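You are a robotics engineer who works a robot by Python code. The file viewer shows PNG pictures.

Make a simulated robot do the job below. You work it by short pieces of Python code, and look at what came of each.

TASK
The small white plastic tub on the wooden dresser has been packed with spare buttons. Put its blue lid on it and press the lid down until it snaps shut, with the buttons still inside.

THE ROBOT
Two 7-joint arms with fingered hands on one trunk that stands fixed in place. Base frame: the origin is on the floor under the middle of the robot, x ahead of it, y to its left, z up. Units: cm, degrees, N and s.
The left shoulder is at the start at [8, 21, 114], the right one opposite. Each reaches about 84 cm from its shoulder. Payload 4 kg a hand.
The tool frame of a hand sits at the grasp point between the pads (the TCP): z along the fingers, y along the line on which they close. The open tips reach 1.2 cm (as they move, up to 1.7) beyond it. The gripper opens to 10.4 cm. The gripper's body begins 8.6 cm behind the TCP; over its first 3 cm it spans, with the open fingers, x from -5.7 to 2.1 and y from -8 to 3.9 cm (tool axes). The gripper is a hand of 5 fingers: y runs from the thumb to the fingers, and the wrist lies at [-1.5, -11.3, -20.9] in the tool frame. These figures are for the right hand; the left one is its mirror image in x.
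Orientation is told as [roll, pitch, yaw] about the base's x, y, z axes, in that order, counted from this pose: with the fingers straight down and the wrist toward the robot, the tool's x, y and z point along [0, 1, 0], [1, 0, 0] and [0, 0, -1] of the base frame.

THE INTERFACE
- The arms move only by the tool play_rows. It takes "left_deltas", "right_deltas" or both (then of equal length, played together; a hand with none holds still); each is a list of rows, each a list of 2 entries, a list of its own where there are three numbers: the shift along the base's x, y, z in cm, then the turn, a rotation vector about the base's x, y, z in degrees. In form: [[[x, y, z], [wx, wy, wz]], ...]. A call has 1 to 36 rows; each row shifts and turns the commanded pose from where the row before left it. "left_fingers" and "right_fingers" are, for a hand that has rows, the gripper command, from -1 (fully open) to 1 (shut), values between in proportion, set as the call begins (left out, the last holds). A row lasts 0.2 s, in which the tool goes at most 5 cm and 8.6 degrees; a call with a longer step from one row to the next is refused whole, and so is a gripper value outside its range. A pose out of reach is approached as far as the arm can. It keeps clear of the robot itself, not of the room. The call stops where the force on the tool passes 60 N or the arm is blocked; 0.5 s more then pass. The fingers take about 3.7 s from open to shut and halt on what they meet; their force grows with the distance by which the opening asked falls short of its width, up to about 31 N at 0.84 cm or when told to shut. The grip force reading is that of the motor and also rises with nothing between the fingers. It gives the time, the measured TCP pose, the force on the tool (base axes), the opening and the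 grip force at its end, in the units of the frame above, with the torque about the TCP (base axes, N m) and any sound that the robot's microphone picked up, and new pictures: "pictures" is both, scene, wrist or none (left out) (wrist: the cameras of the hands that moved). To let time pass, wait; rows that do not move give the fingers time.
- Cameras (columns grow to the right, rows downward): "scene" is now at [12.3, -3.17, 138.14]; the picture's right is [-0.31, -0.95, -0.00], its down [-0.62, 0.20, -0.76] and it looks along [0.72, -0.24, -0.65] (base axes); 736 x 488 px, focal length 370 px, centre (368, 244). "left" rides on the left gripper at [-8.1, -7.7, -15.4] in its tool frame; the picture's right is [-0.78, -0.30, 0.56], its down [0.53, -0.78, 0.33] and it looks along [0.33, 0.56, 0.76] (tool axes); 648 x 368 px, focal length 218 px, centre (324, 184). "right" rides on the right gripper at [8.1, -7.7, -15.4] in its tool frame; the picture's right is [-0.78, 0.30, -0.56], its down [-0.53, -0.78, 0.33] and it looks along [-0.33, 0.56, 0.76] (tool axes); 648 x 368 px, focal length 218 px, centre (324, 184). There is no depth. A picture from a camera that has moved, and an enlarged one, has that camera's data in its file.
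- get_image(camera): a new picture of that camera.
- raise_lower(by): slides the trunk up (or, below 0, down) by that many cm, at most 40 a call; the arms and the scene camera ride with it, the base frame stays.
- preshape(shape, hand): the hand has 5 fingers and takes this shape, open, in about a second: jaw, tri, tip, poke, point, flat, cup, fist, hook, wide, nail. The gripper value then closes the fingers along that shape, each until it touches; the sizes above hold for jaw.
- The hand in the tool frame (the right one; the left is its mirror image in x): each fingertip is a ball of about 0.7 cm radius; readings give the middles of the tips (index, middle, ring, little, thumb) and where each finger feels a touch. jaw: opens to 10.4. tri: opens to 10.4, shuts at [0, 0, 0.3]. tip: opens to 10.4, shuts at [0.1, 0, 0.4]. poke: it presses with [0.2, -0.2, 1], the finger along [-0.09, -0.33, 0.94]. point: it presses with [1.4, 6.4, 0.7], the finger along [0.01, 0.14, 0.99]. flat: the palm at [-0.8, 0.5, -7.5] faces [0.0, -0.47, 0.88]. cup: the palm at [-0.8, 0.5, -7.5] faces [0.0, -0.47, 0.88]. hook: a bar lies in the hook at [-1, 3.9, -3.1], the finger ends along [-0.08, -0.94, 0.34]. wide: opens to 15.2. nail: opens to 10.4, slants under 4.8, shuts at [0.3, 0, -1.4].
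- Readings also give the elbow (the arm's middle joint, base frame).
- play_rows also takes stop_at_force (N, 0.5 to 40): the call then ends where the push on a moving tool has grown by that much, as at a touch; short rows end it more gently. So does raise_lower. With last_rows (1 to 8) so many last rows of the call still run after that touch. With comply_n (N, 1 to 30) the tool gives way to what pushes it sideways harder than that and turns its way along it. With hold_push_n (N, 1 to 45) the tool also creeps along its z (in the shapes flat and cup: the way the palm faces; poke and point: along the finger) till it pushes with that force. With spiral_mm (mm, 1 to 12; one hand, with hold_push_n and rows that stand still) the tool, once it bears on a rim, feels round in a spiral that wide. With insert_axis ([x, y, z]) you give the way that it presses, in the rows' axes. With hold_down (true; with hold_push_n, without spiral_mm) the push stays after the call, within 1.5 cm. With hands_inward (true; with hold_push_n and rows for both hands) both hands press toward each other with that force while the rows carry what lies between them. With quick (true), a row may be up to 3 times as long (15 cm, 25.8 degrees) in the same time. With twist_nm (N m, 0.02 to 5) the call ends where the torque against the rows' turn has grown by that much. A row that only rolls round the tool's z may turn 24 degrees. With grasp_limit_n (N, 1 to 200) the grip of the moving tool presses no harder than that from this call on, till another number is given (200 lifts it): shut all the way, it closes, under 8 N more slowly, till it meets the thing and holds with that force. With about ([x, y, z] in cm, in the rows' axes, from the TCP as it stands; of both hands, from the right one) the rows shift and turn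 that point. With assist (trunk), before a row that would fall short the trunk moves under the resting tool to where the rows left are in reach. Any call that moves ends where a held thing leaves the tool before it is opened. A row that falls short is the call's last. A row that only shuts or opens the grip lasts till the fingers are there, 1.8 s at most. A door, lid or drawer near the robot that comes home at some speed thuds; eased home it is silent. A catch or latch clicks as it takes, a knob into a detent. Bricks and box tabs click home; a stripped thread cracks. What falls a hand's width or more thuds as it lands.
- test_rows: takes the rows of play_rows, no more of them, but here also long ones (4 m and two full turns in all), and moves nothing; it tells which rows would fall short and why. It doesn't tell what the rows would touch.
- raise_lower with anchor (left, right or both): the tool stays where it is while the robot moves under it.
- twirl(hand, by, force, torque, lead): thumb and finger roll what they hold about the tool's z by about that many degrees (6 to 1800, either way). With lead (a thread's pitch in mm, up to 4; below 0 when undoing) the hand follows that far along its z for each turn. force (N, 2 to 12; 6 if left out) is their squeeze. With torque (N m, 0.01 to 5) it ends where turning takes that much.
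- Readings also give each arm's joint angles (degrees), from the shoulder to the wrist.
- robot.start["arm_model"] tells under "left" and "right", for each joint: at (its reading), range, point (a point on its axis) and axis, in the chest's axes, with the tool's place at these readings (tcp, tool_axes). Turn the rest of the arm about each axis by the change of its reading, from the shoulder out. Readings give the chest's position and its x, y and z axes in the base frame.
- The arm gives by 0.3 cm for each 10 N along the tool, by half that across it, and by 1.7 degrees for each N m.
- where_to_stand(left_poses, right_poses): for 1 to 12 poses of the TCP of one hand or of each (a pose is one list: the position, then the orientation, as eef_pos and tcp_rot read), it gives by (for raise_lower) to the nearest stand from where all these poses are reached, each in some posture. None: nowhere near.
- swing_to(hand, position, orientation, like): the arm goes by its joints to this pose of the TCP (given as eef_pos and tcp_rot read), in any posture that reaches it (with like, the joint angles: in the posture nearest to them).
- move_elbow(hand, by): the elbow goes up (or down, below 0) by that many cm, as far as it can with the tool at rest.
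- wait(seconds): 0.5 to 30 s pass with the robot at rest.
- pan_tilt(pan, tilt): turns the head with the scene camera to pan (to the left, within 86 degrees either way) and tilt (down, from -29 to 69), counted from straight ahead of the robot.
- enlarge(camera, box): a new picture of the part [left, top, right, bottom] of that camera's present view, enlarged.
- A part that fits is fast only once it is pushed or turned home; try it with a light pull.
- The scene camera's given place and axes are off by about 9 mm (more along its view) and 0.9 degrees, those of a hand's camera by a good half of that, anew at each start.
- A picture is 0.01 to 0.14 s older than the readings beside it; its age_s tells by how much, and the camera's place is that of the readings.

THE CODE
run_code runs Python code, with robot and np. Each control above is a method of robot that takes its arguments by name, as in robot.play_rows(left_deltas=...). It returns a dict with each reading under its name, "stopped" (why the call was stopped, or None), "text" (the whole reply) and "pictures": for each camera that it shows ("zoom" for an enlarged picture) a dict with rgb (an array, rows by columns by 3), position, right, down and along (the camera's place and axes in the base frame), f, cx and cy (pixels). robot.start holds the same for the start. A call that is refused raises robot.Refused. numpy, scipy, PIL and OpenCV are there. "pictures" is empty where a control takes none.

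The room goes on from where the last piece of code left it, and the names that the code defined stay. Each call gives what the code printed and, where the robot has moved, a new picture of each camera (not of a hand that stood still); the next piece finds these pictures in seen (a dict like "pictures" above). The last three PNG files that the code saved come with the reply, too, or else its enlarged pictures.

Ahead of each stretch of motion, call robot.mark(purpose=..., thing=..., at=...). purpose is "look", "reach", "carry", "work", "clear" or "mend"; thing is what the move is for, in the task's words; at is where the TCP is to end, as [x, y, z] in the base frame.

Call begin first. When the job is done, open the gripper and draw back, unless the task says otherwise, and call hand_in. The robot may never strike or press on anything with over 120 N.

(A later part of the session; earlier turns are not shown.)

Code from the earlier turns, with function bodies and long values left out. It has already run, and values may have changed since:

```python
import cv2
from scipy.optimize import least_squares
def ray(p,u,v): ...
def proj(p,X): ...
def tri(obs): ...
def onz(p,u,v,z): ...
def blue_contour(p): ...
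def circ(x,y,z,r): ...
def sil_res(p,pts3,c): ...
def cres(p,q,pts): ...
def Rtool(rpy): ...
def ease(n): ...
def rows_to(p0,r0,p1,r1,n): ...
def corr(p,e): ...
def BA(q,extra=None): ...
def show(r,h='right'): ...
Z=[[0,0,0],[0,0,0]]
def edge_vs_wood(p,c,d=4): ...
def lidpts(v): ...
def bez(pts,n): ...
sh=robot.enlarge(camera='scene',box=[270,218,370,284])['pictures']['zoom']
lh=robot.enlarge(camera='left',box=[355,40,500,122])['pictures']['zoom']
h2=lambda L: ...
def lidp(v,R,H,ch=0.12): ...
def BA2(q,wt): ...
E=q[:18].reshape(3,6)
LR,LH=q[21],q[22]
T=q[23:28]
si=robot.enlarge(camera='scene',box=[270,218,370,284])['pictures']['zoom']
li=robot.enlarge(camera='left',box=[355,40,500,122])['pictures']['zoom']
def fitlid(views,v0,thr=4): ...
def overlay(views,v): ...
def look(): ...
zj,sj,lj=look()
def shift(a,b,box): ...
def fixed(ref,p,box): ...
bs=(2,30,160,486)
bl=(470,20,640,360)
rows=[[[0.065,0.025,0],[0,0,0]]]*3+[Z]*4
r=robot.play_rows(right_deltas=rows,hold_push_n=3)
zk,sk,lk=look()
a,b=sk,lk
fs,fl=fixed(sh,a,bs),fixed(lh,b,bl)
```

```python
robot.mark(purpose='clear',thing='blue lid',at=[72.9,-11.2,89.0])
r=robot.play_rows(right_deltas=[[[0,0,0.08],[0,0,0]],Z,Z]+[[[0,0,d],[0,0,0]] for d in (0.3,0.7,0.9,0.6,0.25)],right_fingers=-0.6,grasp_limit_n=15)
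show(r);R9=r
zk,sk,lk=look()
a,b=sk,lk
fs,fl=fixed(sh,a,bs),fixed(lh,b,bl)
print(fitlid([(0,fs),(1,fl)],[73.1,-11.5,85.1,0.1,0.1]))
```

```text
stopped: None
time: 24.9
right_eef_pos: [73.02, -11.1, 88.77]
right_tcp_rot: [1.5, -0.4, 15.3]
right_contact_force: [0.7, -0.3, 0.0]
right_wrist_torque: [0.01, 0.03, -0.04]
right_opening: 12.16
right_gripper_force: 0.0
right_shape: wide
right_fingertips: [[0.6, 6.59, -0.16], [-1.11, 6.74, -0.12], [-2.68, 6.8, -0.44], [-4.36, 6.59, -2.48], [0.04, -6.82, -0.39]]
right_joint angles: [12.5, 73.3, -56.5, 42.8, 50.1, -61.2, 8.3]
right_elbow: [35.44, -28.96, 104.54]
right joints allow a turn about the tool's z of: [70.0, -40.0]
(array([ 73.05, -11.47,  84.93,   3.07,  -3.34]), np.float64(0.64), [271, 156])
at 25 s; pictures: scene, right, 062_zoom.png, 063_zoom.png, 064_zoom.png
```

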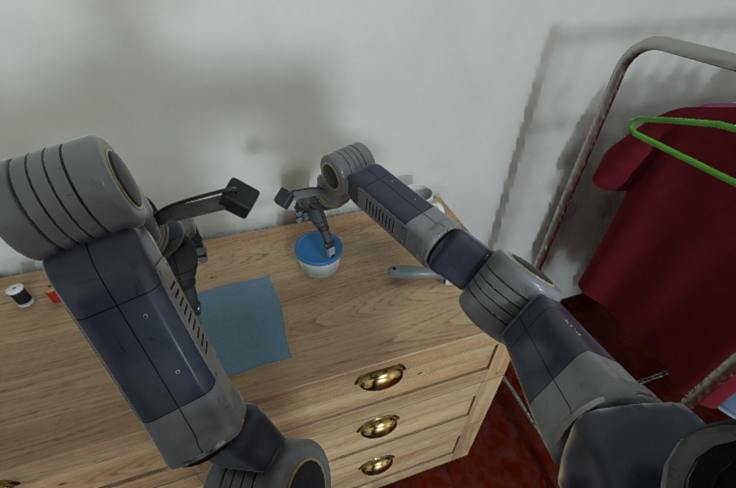

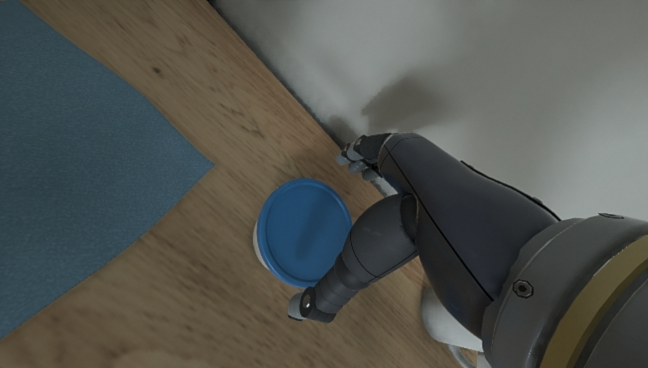

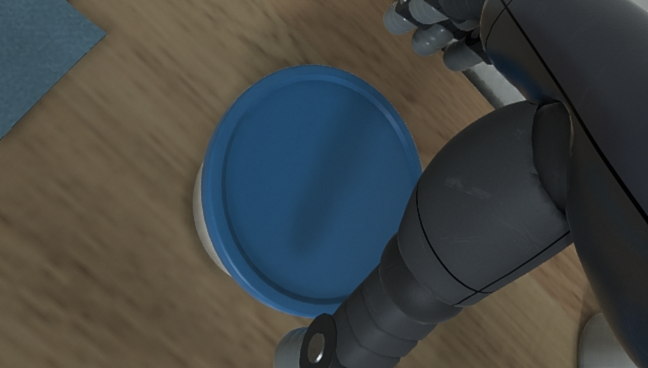

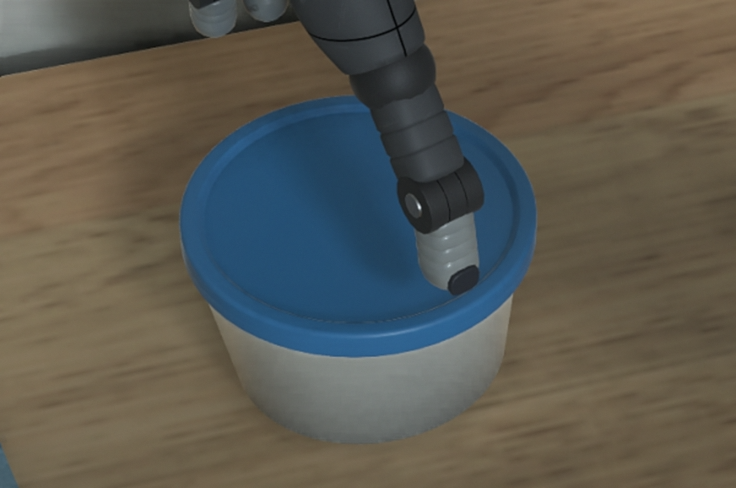

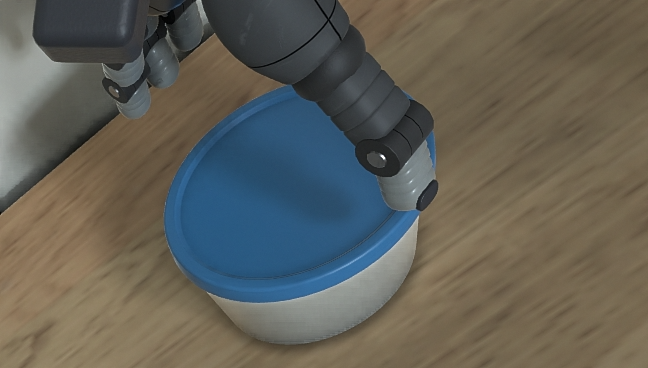

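```python
robot.mark(purpose='reach',thing='blue lid',at=[72.85,-11.3,86.8])
rows=rows_to([73.0,-11.1,88.8],[1.5,-0.5,15.3],[72.85,-11.3,88.4],[0,-1.5,15.3],16)
r=robot.play_rows(right_deltas=rows,right_fingers=1)
show(r)
if r['stopped'] is None and r['right_opening']<0.6:
    r=robot.play_rows(right_deltas=[[[0,0,-0.35],[0,0,0]]]*3+[[[0,0,-0.12],[0,0,0]]]*14,stop_at_force=2.5)
    show(r)
R10=r
def meas():
    global zk,sk,lk,fs,fl
    zk,sk,lk=look();a,b=sk,lk
    print('bg',shift(sh,a,bs),shift(lh,b,bl),'tub',shift(sh,a,(225,385,520,455)),shift(lh,b,(220,320,400,355)))
    fs,fl=fixed(sh,a,bs),fixed(lh,b,bl)
    print(fitlid([(0,fs),(1,fl)],[73.1,-11.45,84.75,0.5,-0.5]))
meas()
```

```text
stopped: None
time: 32.3
right_eef_pos: [72.95, -11.36, 88.62]
right_tcp_rot: [-0.1, -0.9, 15.3]
right_contact_force: [-0.2, -0.3, 0.3]
right_wrist_torque: [-0.02, 0.01, 0.0]
right_opening: 0.01
right_gripper_force: 2.8
right_shape: wide
right_fingertips: [[0.61, 0.1, 0.4], [-1.15, 0.2, 0.34], [-2.73, 0.36, 0.1], [-4.34, 4.29, -1.19], [-0.13, -0.75, 0.16]]
right_joint angles: [13.2, 72.5, -57.4, 44.6, 48.3, -60.8, 9.3]
right_elbow: [35.5, -29.09, 104.04]
right joints allow a turn about the tool's z of: [70.0, -40.0]
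stopped: stopped in row 10 (right hand): the force on the tool changed by as much as was asked; the commanded pose now lies on the row's line, as far along as the tool got
time: 34.8
right_eef_pos: [72.79, -11.4, 87.19]
right_tcp_rot: [-0.1, -0.9, 15.3]
right_contact_force: [-0.3, 0.4, 1.0]
right_wrist_torque: [-0.02, -0.03, -0.02]
right_opening: 0.01
right_gripper_force: 15.0
right_shape: wide
right_fingertips: [[0.67, 0.09, 0.36], [-1.15, 0.2, 0.34], [-2.73, 0.36, 0.1], [-4.28, 4.01, -1.15], [-0.15, -0.38, 0.08]]
right_joint angles: [13.0, 71.1, -57.4, 43.8, 47.7, -59.1, 8.9]
right_elbow: [34.99, -28.99, 103.53]
right joints allow a turn about the tool's z of: [70.0, -40.0]
stopped in row 10 (right hand): the force on the tool changed by as much as was asked; the commanded pose now lies on the row's line, as far along as the tool got
bg [1.   0.06] [-0.35 -0.11] tub [-0.47 -1.16] [-1.39 -1.28]
(array([ 73.1 , -11.45,  85.02,   2.69,  -0.64]), np.float64(0.69), [238, 183])
at 35 s; pictures: scene, right, 068_zoom.png, 069_zoom.png, 070_zoom.png
```

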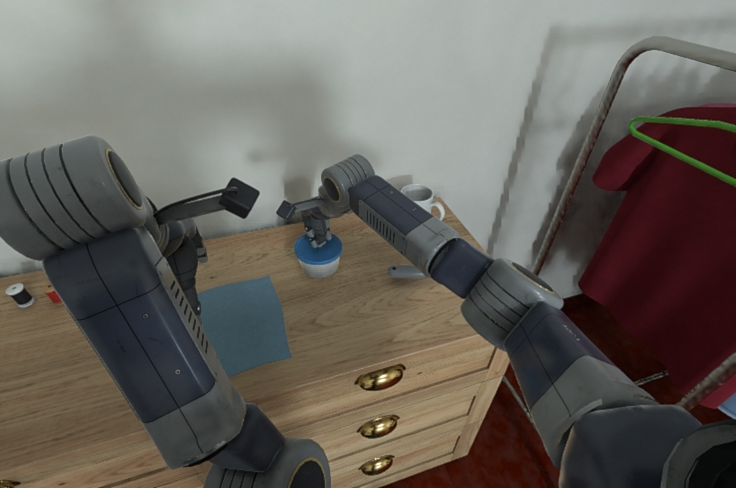

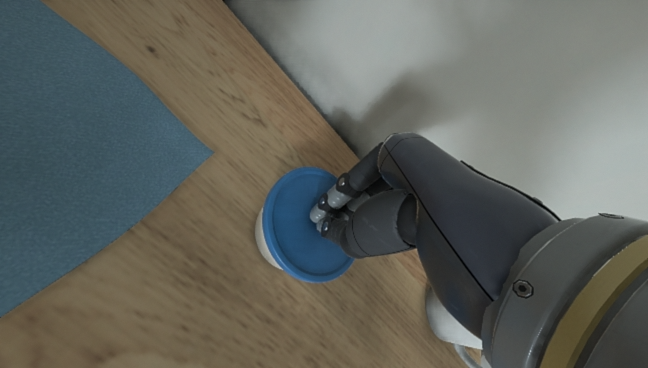

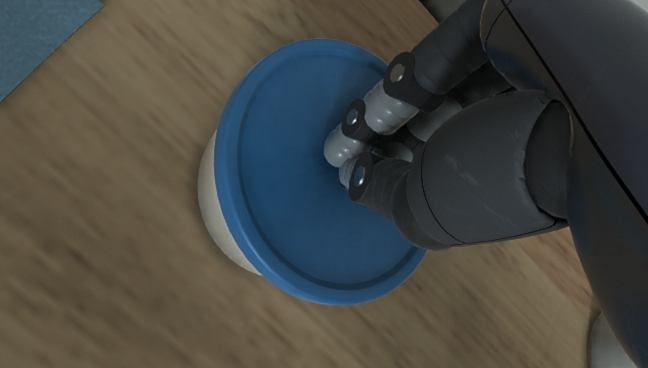

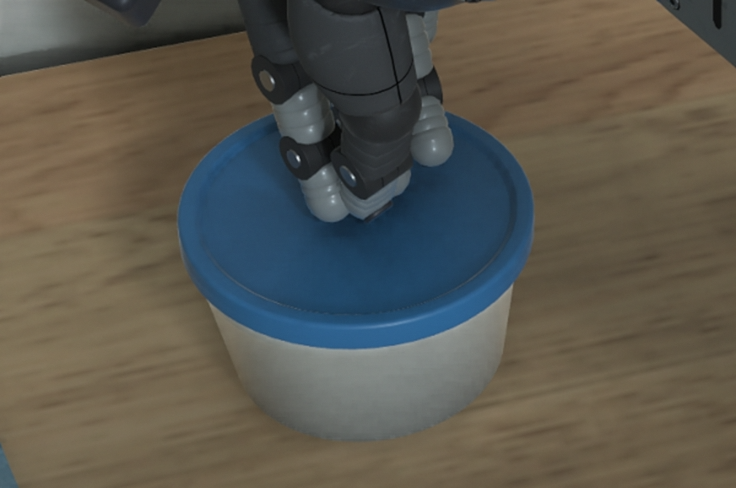

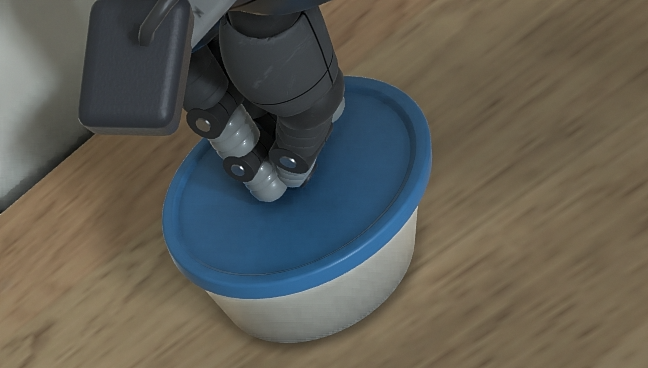

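```python
robot.mark(purpose='work',thing='blue lid',at=[73.0,-11.15,86.3])
r=robot.play_rows(right_deltas=[[[0.08,0.1,0],[0,0,0]]]*2+[Z]*6,hold_push_n=10)
show(r);R11=r
meas()
```

```text
stopped: None
time: 37.0
right_eef_pos: [73.02, -11.23, 86.67]
right_tcp_rot: [-0.2, -1.3, 15.1]
right_contact_force: [-1.8, -1.0, 9.6]
right_mean force: [-1.44, -0.63, 8.94]
right_wrist_torque: [-0.02, 0.02, -0.01]
right_opening: 0.01
right_gripper_force: 14.7
right_shape: wide
right_fingertips: [[0.67, -0.17, 0.26], [-1.07, 0.16, 0.26], [-2.73, 0.36, 0.1], [-4.21, 3.37, -1.26], [-0.4, -0.35, 0.09]]
right_joint angles: [12.2, 70.9, -57.3, 42.7, 47.1, -58.0, 9.1]
right_elbow: [35.08, -28.63, 103.13]
right joints allow a turn about the tool's z of: [70.0, -40.0]
bg [0.78 1.07] [-1.2  0.3] tub [-5.94 -2.9 ] [-7.25 -1.37]
(array([ 73.27, -11.22,  84.85,   0.05,   0.19]), np.float64(0.74), [238, 180])
at 37 s; pictures: scene, right, 073_zoom.png, 074_zoom.png, 075_zoom.png
```

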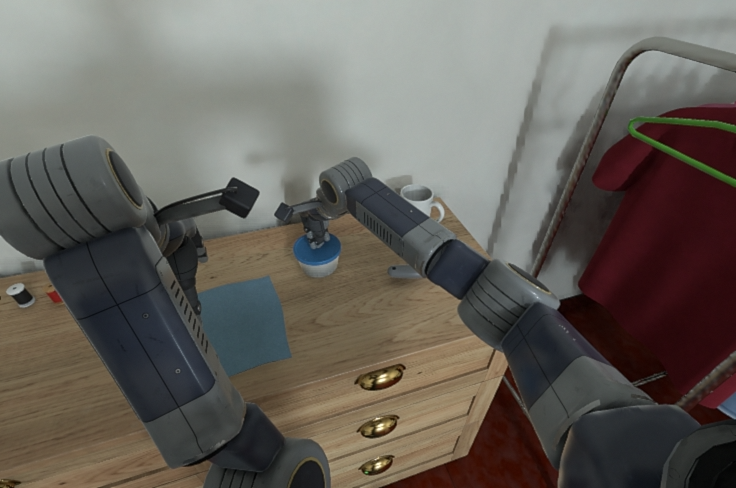

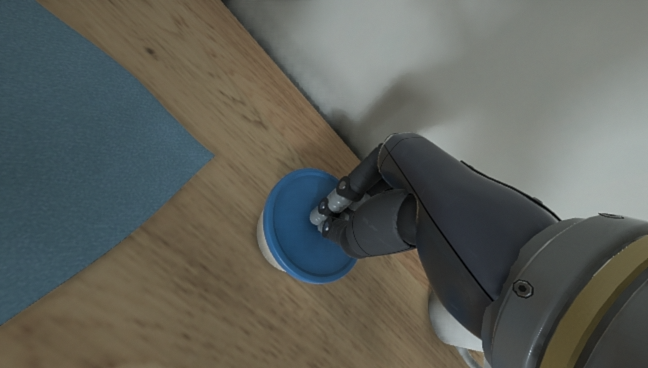

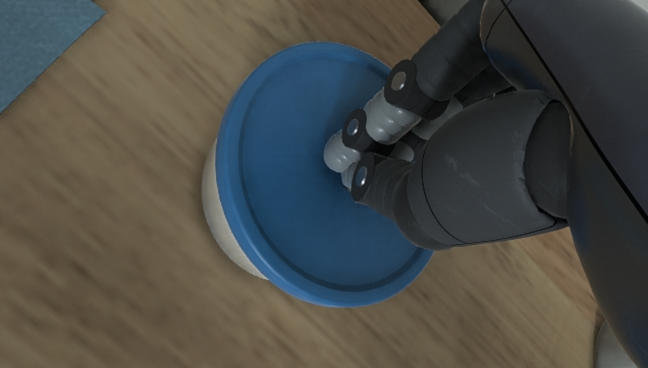

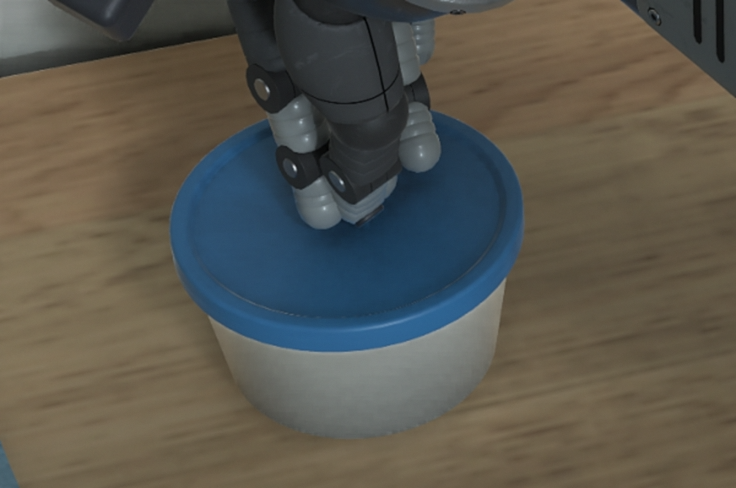

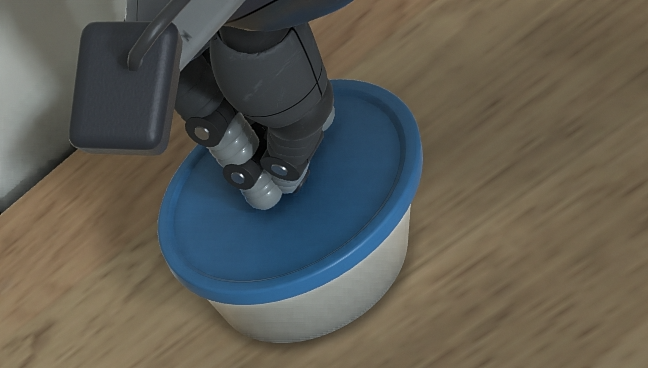

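```python
r=robot.play_rows(right_deltas=[Z]*8,hold_push_n=26)
show(r);R12=r
meas()
```

```text
stopped: None
time: 39.1
right_eef_pos: [73.13, -11.06, 86.68]
right_tcp_rot: [-0.1, -1.8, 15.2]
right_contact_force: [-6.0, -2.4, 24.8]
right_mean force: [-4.97, -1.87, 22.88]
right_wrist_torque: [-0.07, 0.2, 0.0]
right_opening: 0.01
right_gripper_force: 15.2
right_shape: wide
right_fingertips: [[0.67, -0.17, 0.26], [-1.07, 0.16, 0.26], [-2.73, 0.36, 0.1], [-4.26, 2.85, -1.3], [-0.4, -0.35, 0.09]]
right_touch: [-, -, -, -, [-0.09, -0.46, 0.78]]
right_joint angles: [11.6, 70.8, -56.9, 41.4, 47.1, -56.9, 8.3]
right_elbow: [34.86, -28.38, 103.22]
right joints allow a turn about the tool's z of: [60.0, -40.0]
heard: snap
bg [1.74 3.38] [-2.77  0.87] tub [-10.16  -6.56] [-10.03  -2.75]
(array([ 73.18, -11.15,  84.95,   0.33,   0.97]), np.float64(0.89), [193, 147])
at 39 s; pictures: scene, 078_zoom.png, 079_zoom.png, 080_zoom.png
```

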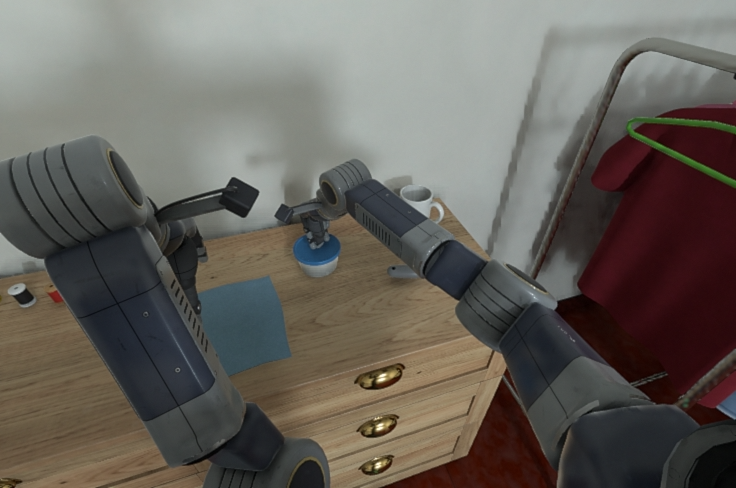

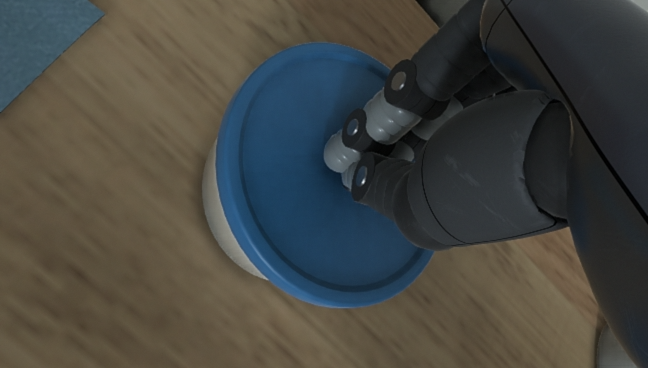

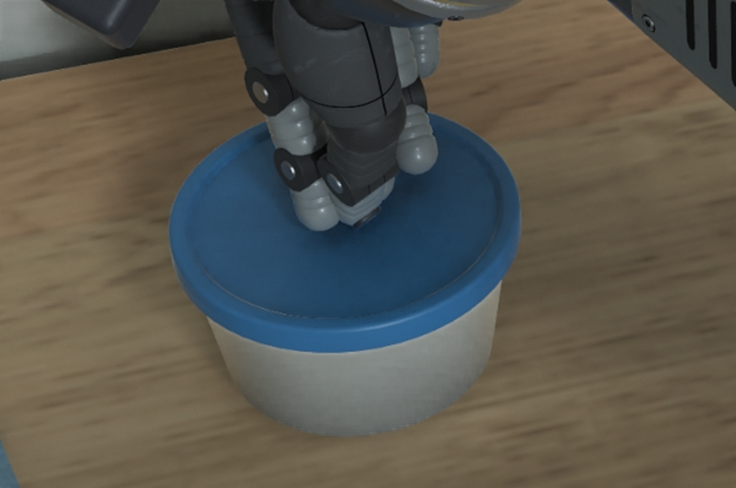

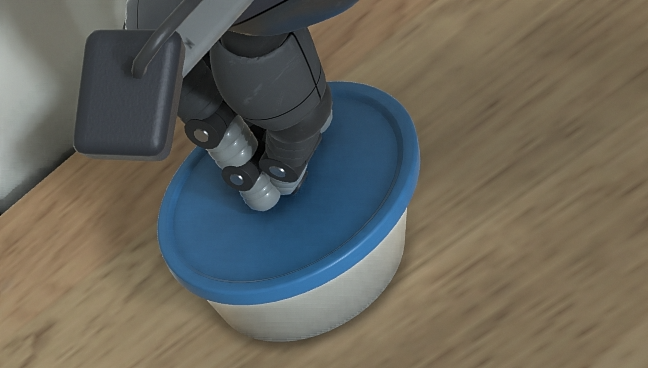

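```python
robot.mark(purpose='clear',thing='blue lid',at=[73.2,-11.0,89.0])
r=robot.play_rows(right_deltas=[[[0,0,d],[0,0,0]] for d in (0.25,0.5,0.8,0.8,0.5,0.25)])
show(r);R13=r
meas()
def tub_edge(p):
    a=cv2.GaussianBlur(p['rgb'].astype(np.float32),(0,0),0.8)
    m=((a[...,0]-a[...,2])/(a[...,0]+a[...,2]+1)<0.11)
    m=cv2.morphologyEx(m.astype(np.uint8),cv2.MORPH_OPEN,np.ones((3,3),np.uint8))
    cs=cv2.findContours(m,cv2.RETR_EXTERNAL,cv2.CHAIN_APPROX_NONE)[0]
    return np.vstack([c[:,0,:] for c in cs]).astype(float)+.5
def fittub(views,v0):
    v=np.array(v0,float);mod=lambda v:np.vstack([circ(v[0],v[1],80,T[4]),circ(v[0],v[1],85.18,4.8)])
    C=[]
    for k,p in views:
        c=tub_edge(p);c=c[c[:,1]>(335 if k==0 else 308)] if k==0 else c[(c[:,1]>308)|((c[:,1]>255)&(c[:,0]>350))]
        C.append((corr(p,E[k]),c[::3]))
    for t in (15,6,3):
        sel=[(p,c[np.abs(sil_res(p,mod(v),c))<t]) for p,c in C]
        v=least_squares(lambda v:np.concatenate([sil_res(p,mod(v),c) for p,c in sel]),v,loss='soft_l1').x
    return v
t0=fittub([(0,sh),(1,lh)],T[:2]);t1=fittub([(0,fs),(1,fl)],[73.3,-11.2]);tn=T[:2]+t1-t0;print(t0,t1,tn)
C=[(corr(p,E[k]),blue_contour(p)[::3]) for k,p in ((0,fs),(1,fl))]
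v=np.array([84.7,0.1,0.1])
for t in (10,5,2.5):
    sel=[(p,c[np.abs(sil_res(p,lidp(np.r_[tn,v],LR,LH),c))<t]) for p,c in C]
    s=least_squares(lambda v:np.concatenate([sil_res(p,lidp(np.r_[tn,v],LR,LH),c) for p,c in sel]),v,loss='soft_l1');v=s.x
print('lid bottom z, tilt',v,np.std(s.fun))
```

```text
stopped: None
time: 40.8
right_eef_pos: [73.16, -11.34, 88.01]
right_tcp_rot: [0.0, -1.1, 15.2]
right_contact_force: [-0.9, -0.9, 1.0]
right_wrist_torque: [0.01, -0.03, -0.03]
right_opening: 0.01
right_gripper_force: 3.0
right_shape: wide
right_fingertips: [[0.54, 0.02, 0.37], [-1.12, 0.3, 0.36], [-2.73, 0.36, 0.1], [-4.23, 2.49, -1.14], [-0.34, -0.42, 0.19]]
right_joint angles: [12.3, 71.7, -55.8, 43.4, 47.0, -60.0, 8.6]
right_elbow: [34.94, -28.46, 103.64]
right joints allow a turn about the tool's z of: [70.0, -40.0]
bg [ 0.97 -0.19] [0.06 0.54] tub [ -6.58 -11.06] [-8.91 -5.56]
(array([ 73.58, -11.32,  84.69,  -0.04,  -0.2 ]), np.float64(0.71), [238, 186])
[ 73.09 -11.52] [ 73.66 -11.37] [ 73.67 -11.34]
lid bottom z, tilt [84.61 -0.1  -0.37] 0.7727368272421643
at 41 s; pictures: scene, right, 083_zoom.png, 084_zoom.png, 085_zoom.png
```

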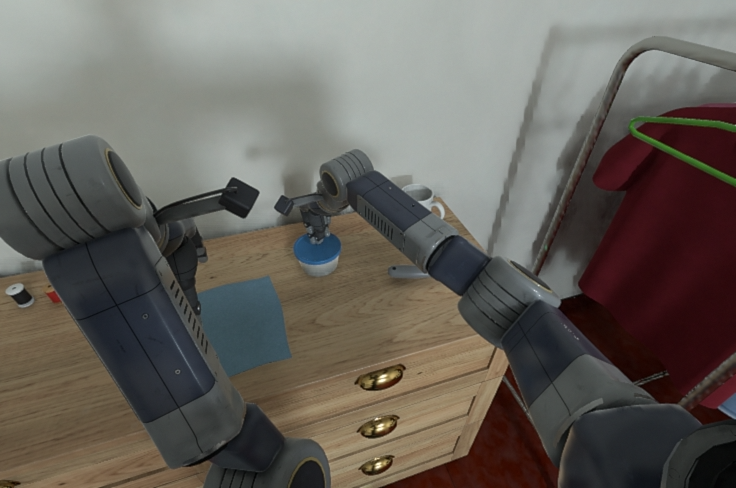

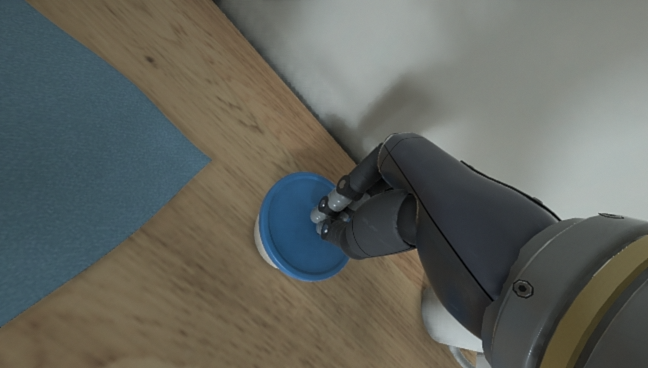

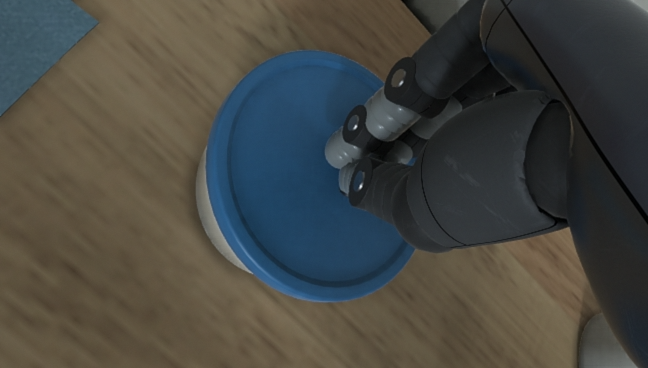

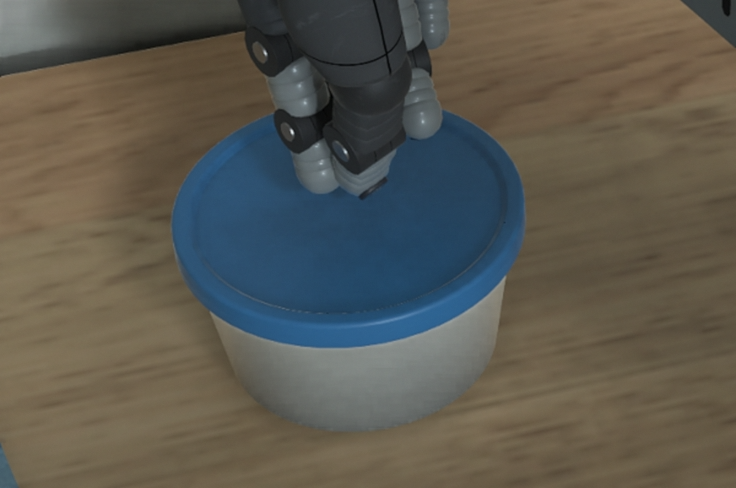

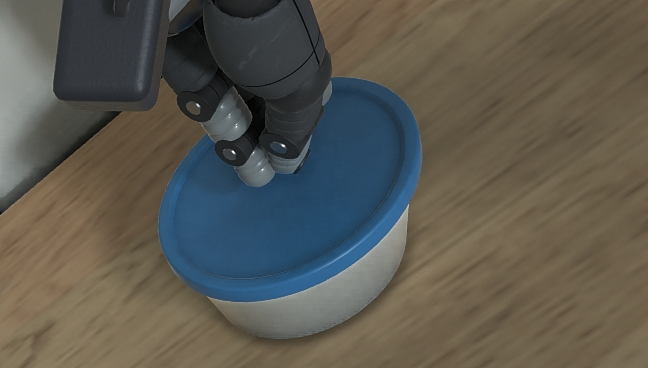

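```python
s_before,l_before=sk,lk
robot.mark(purpose='reach',thing='blue lid',at=[73.55,-11.1,85.45])
r=robot.play_rows(right_deltas=rows_to([73.1,-11.25,88.05],[0,-1.1,15.2],[73.55,-11.1,88.0],[0,-0.8,15.2],12),right_fingers=-0.6)
print(r['stopped'],r['right_opening'],r['right_fingertips'],r['right_eef_pos'])
if r['stopped'] is None and r['right_opening']>11.6:
    r=robot.play_rows(right_deltas=[[[0,0,-2.55*s],[0,0,0]] for s in ease(7)],stop_at_force=4)
show(r);R14=r
```

```text
None 12.32 [[0.57, 6.68, -0.29], [-1.15, 6.82, -0.04], [-2.64, 6.84, -0.54], [-4.32, 6.36, -2.46], [0.0, -6.8, -0.33]] [73.55, -11.12, 88.03]
stopped: None
time: 46.2
right_eef_pos: [73.52, -11.16, 85.45]
right_tcp_rot: [-0.3, -0.7, 15.2]
right_contact_force: [0.0, -0.3, -0.7]
right_wrist_torque: [0.0, 0.0, 0.02]
right_opening: 12.32
right_gripper_force: 0.0
right_shape: wide
right_fingertips: [[0.57, 6.68, -0.29], [-1.15, 6.82, -0.04], [-2.64, 6.84, -0.54], [-4.32, 6.36, -2.46], [0.0, -6.8, -0.33]]
right_joint angles: [10.4, 70.3, -55.7, 39.4, 46.4, -56.7, 7.3]
right_elbow: [35.21, -27.8, 102.91]
right joints allow a turn about the tool's z of: [60.0, -30.0]
at 46 s; pictures: scene, right
```

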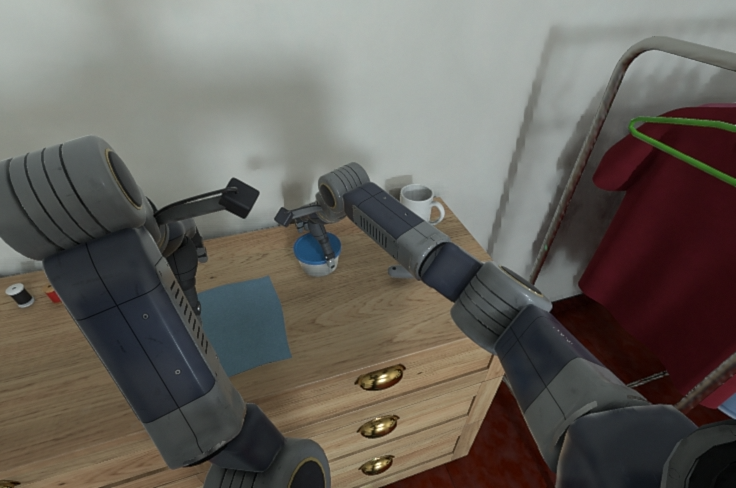

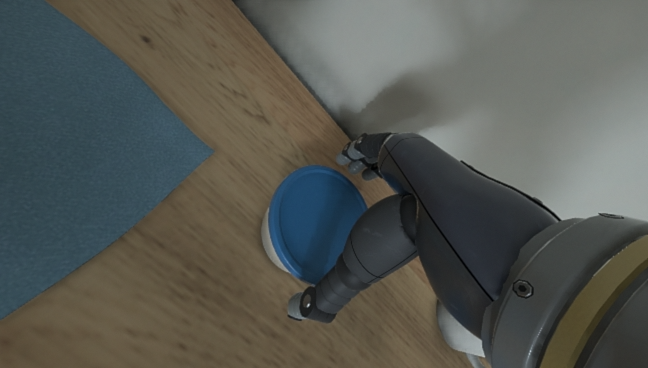

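```python
robot.mark(purpose='work',thing='blue lid',at=[73.55,-11.1,86.3])
r=robot.play_rows(right_deltas=[Z],right_fingers=1,grasp_limit_n=7)
show(r)
if 9.6<r['right_opening']<10.5 and r['right_gripper_force']>5:
    r=robot.play_rows(right_deltas=[[[0,0,0.85*s],[0,0,0]] for s in ease(5)])
    show(r)
R15=r
zk,sk,lk=look()
print('tub',shift(s_before,sk,(225,375,520,450)),'lid',shift(s_before,sk,(165,170,280,310)))
```

```text
stopped: None
time: 48.1
right_eef_pos: [73.5, -11.02, 85.57]
right_tcp_rot: [-0.3, -0.7, 15.2]
right_contact_force: [-0.8, 0.6, 2.7]
right_mean force: [-0.25, -0.08, 0.53]
right_wrist_torque: [-0.02, 0.09, 0.07]
right_opening: 10.11
right_gripper_force: 7.3
right_shape: wide
right_fingertips: [[0.59, 5.79, 0.29], [-1.04, 5.63, 0.45], [-2.81, 5.25, -0.01], [-4.28, 5.15, -1.6], [0.02, -5.99, 0.21]]
right_touch: [[0.49, 5.12, -0.07], [-1.04, 5.13, 0.46], [-2.47, 4.75, 0.03], -, [0.02, -5.3, -0.18]]
right_joint angles: [10.4, 70.4, -55.7, 39.6, 46.4, -56.9, 7.4]
right_elbow: [35.21, -27.8, 102.91]
right joints allow a turn about the tool's z of: [60.0, -30.0]
stopped: None
time: 49.5
right_eef_pos: [73.43, -11.07, 86.25]
right_tcp_rot: [-0.3, -0.7, 15.2]
right_contact_force: [-0.6, -0.2, 0.2]
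right_wrist_torque: [-0.04, -0.05, 0.02]
right_opening: 9.97
right_gripper_force: 7.4
right_shape: wide
right_fingertips: [[0.58, 5.65, 0.32], [-1.04, 5.63, 0.45], [-2.88, 5.2, 0.12], [-4.28, 5.17, -1.58], [0.02, -5.99, 0.21]]
right_touch: [[0.46, 5.06, 0.01], [-0.99, 5.18, 0.32], [-2.54, 4.66, 0.1], -, [0.0, -5.31, -0.1]]
right_joint angles: [10.7, 70.9, -55.4, 40.2, 46.4, -57.8, 7.5]
right_elbow: [35.09, -27.63, 103.23]
right joints allow a turn about the tool's z of: [60.0, -30.0]
tub [13.48 -2.92] lid [  5.61 -10.85]
at 50 s; pictures: scene, right, 092_zoom.png, 093_zoom.png, 094_zoom.png
```

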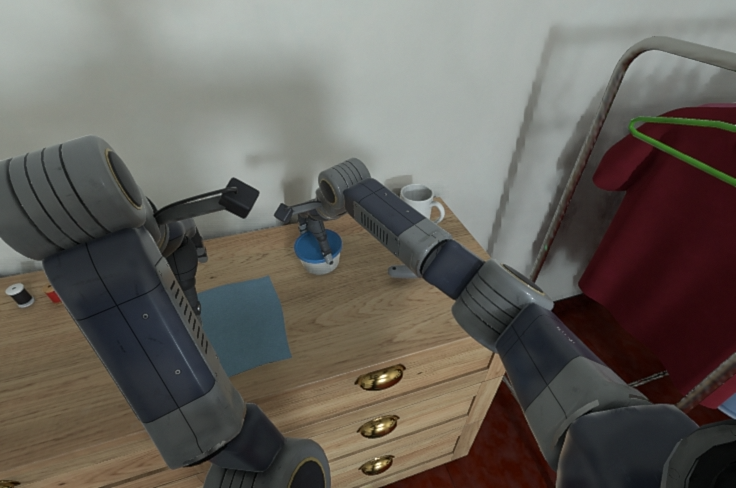

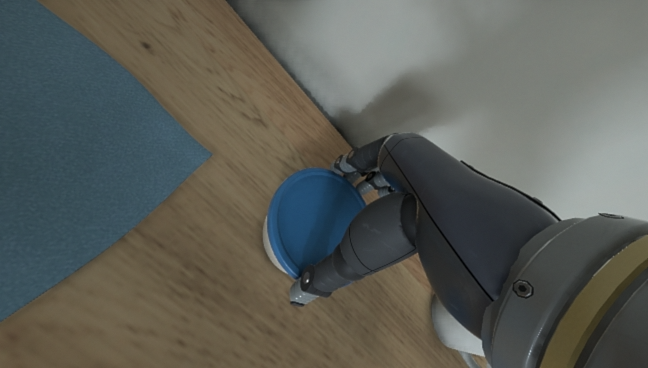

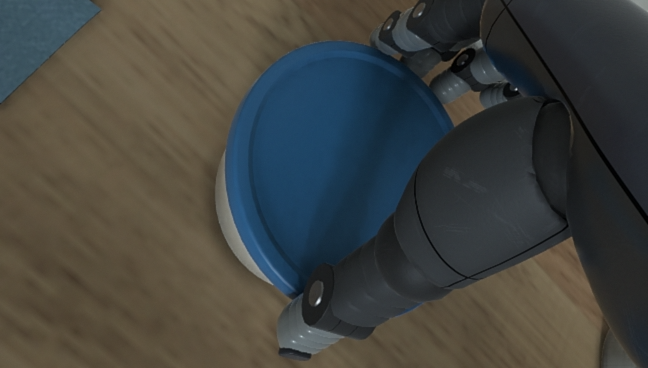

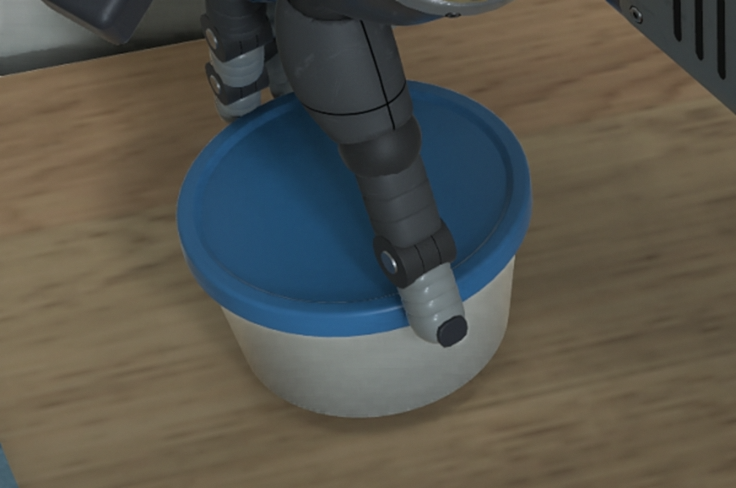

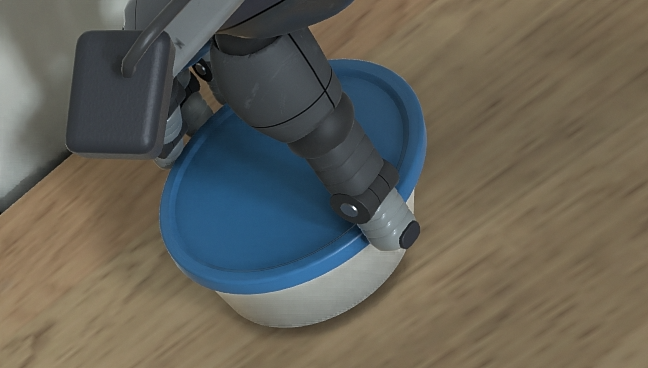

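```python
robot.mark(purpose='carry',thing='white plastic tub',at=[73.5,-11.05,85.55])
r=robot.play_rows(right_deltas=[[[0,0,-0.82*s],[0,0,0]] for s in ease(6)],stop_at_force=3)
show(r)
robot.mark(purpose='clear',thing='blue lid',at=[54,-25,101])
r=robot.play_rows(right_deltas=[Z,Z,Z],right_fingers=-0.8)
print(r['stopped'],r['right_opening'],r.get('right_touch'))
if r['right_opening']>12:
    p0=np.array(r['right_eef_pos']);p1=np.array([54,-25,101.])
    path=bez([p0,p0+[0,0,9],p0+[-6,-4,14],p1],16)
    rows=[[d.tolist(),[0,0,-10*s]] for d,s in zip(np.diff(path,axis=0),ease(16))]
    r=robot.play_rows(right_deltas=rows,right_fingers=-1)
    show(r)
sk=robot.enlarge(camera='scene',box=[270,218,370,284])['pictures']['zoom']
lk=robot.enlarge(camera='left',box=[355,40,500,122])['pictures']['zoom']
fs,fl=fixed(sh,sk,bs),fixed(lh,lk,bl)
print(fitlid([(0,fs),(1,fl)],[73.5,-11.35,84.65,0.1,-0.1]),fittub([(0,fs),(1,fl)],[73.5,-11.35]))
```

```text
stopped: None
time: 51.1
right_eef_pos: [73.63, -11.11, 85.52]
right_tcp_rot: [-0.3, -0.7, 15.2]
right_contact_force: [1.0, 0.4, 0.9]
right_wrist_torque: [-0.01, 0.08, 0.01]
right_opening: 9.82
right_gripper_force: 6.9
right_shape: wide
right_fingertips: [[0.58, 5.65, 0.32], [-1.04, 5.63, 0.45], [-2.88, 5.2, 0.12], [-4.28, 5.17, -1.58], [0.02, -6.01, 0.26]]
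right_touch: [[0.49, 5.09, 0.02], [-0.99, 5.09, 0.44], [-2.5, 4.73, 0.11], -, [0.03, -5.29, -0.13]]
right_joint angles: [10.3, 70.4, -55.3, 39.2, 46.3, -56.8, 7.0]
right_elbow: [34.83, -27.77, 102.88]
right joints allow a turn about the tool's z of: [60.0, -30.0]
None 13.76 None
stopped: None
time: 56.2
right_eef_pos: [54.1, -25.16, 101.02]
right_tcp_rot: [-0.2, -1.1, 4.8]
right_contact_force: [0.4, -0.4, -0.3]
right_wrist_torque: [0.01, -0.03, -0.03]
right_opening: 15.18
right_gripper_force: 0.1
right_shape: wide
right_fingertips: [[0.59, 8.16, -1.38], [-1.08, 8.32, -1.27], [-2.67, 8.36, -1.73], [-4.58, 7.61, -3.77], [-0.01, -8.38, -1.6]]
right_joint angles: [48.1, 69.1, -51.1, 99.8, 51.2, -95.7, 24.2]
right_elbow: [25.19, -42.45, 102.15]
right joints allow a turn about the tool's z of: [110.0, -120.0]
(array([ 73.61, -11.42,  84.57,  -0.15,  -0.3 ]), np.float64(0.68), [289, 228]) [ 73.57 -11.46]
at 56 s; pictures: scene, right, 099_zoom.png, 100_zoom.png
```

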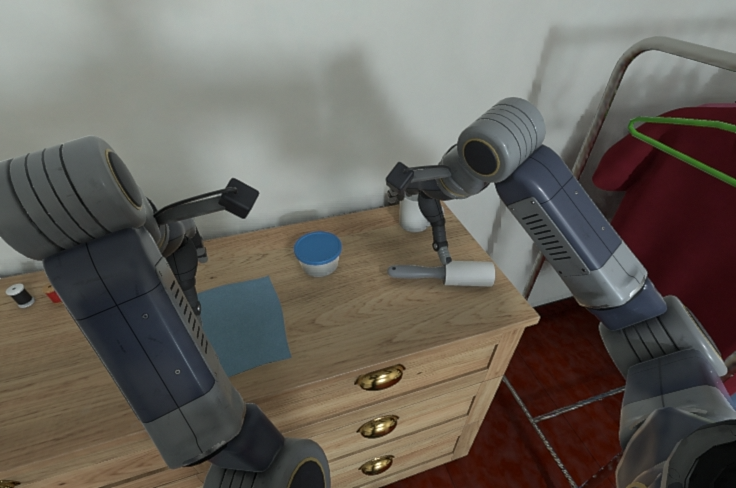

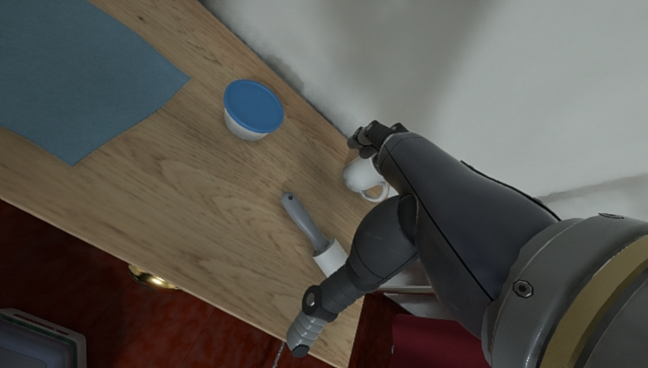

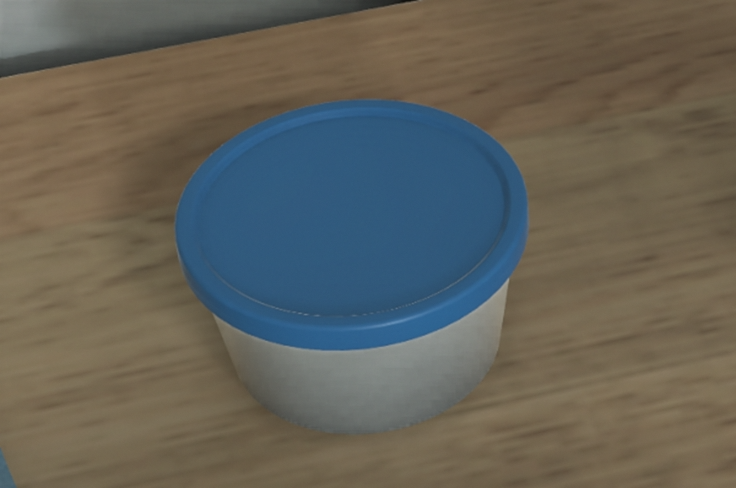

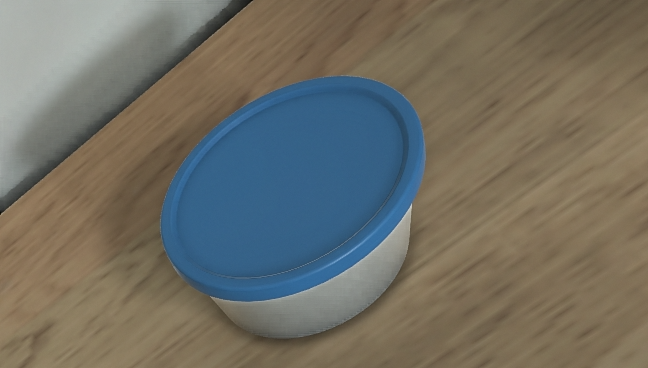

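Request:
hand_in()

```text
Handed in.
```

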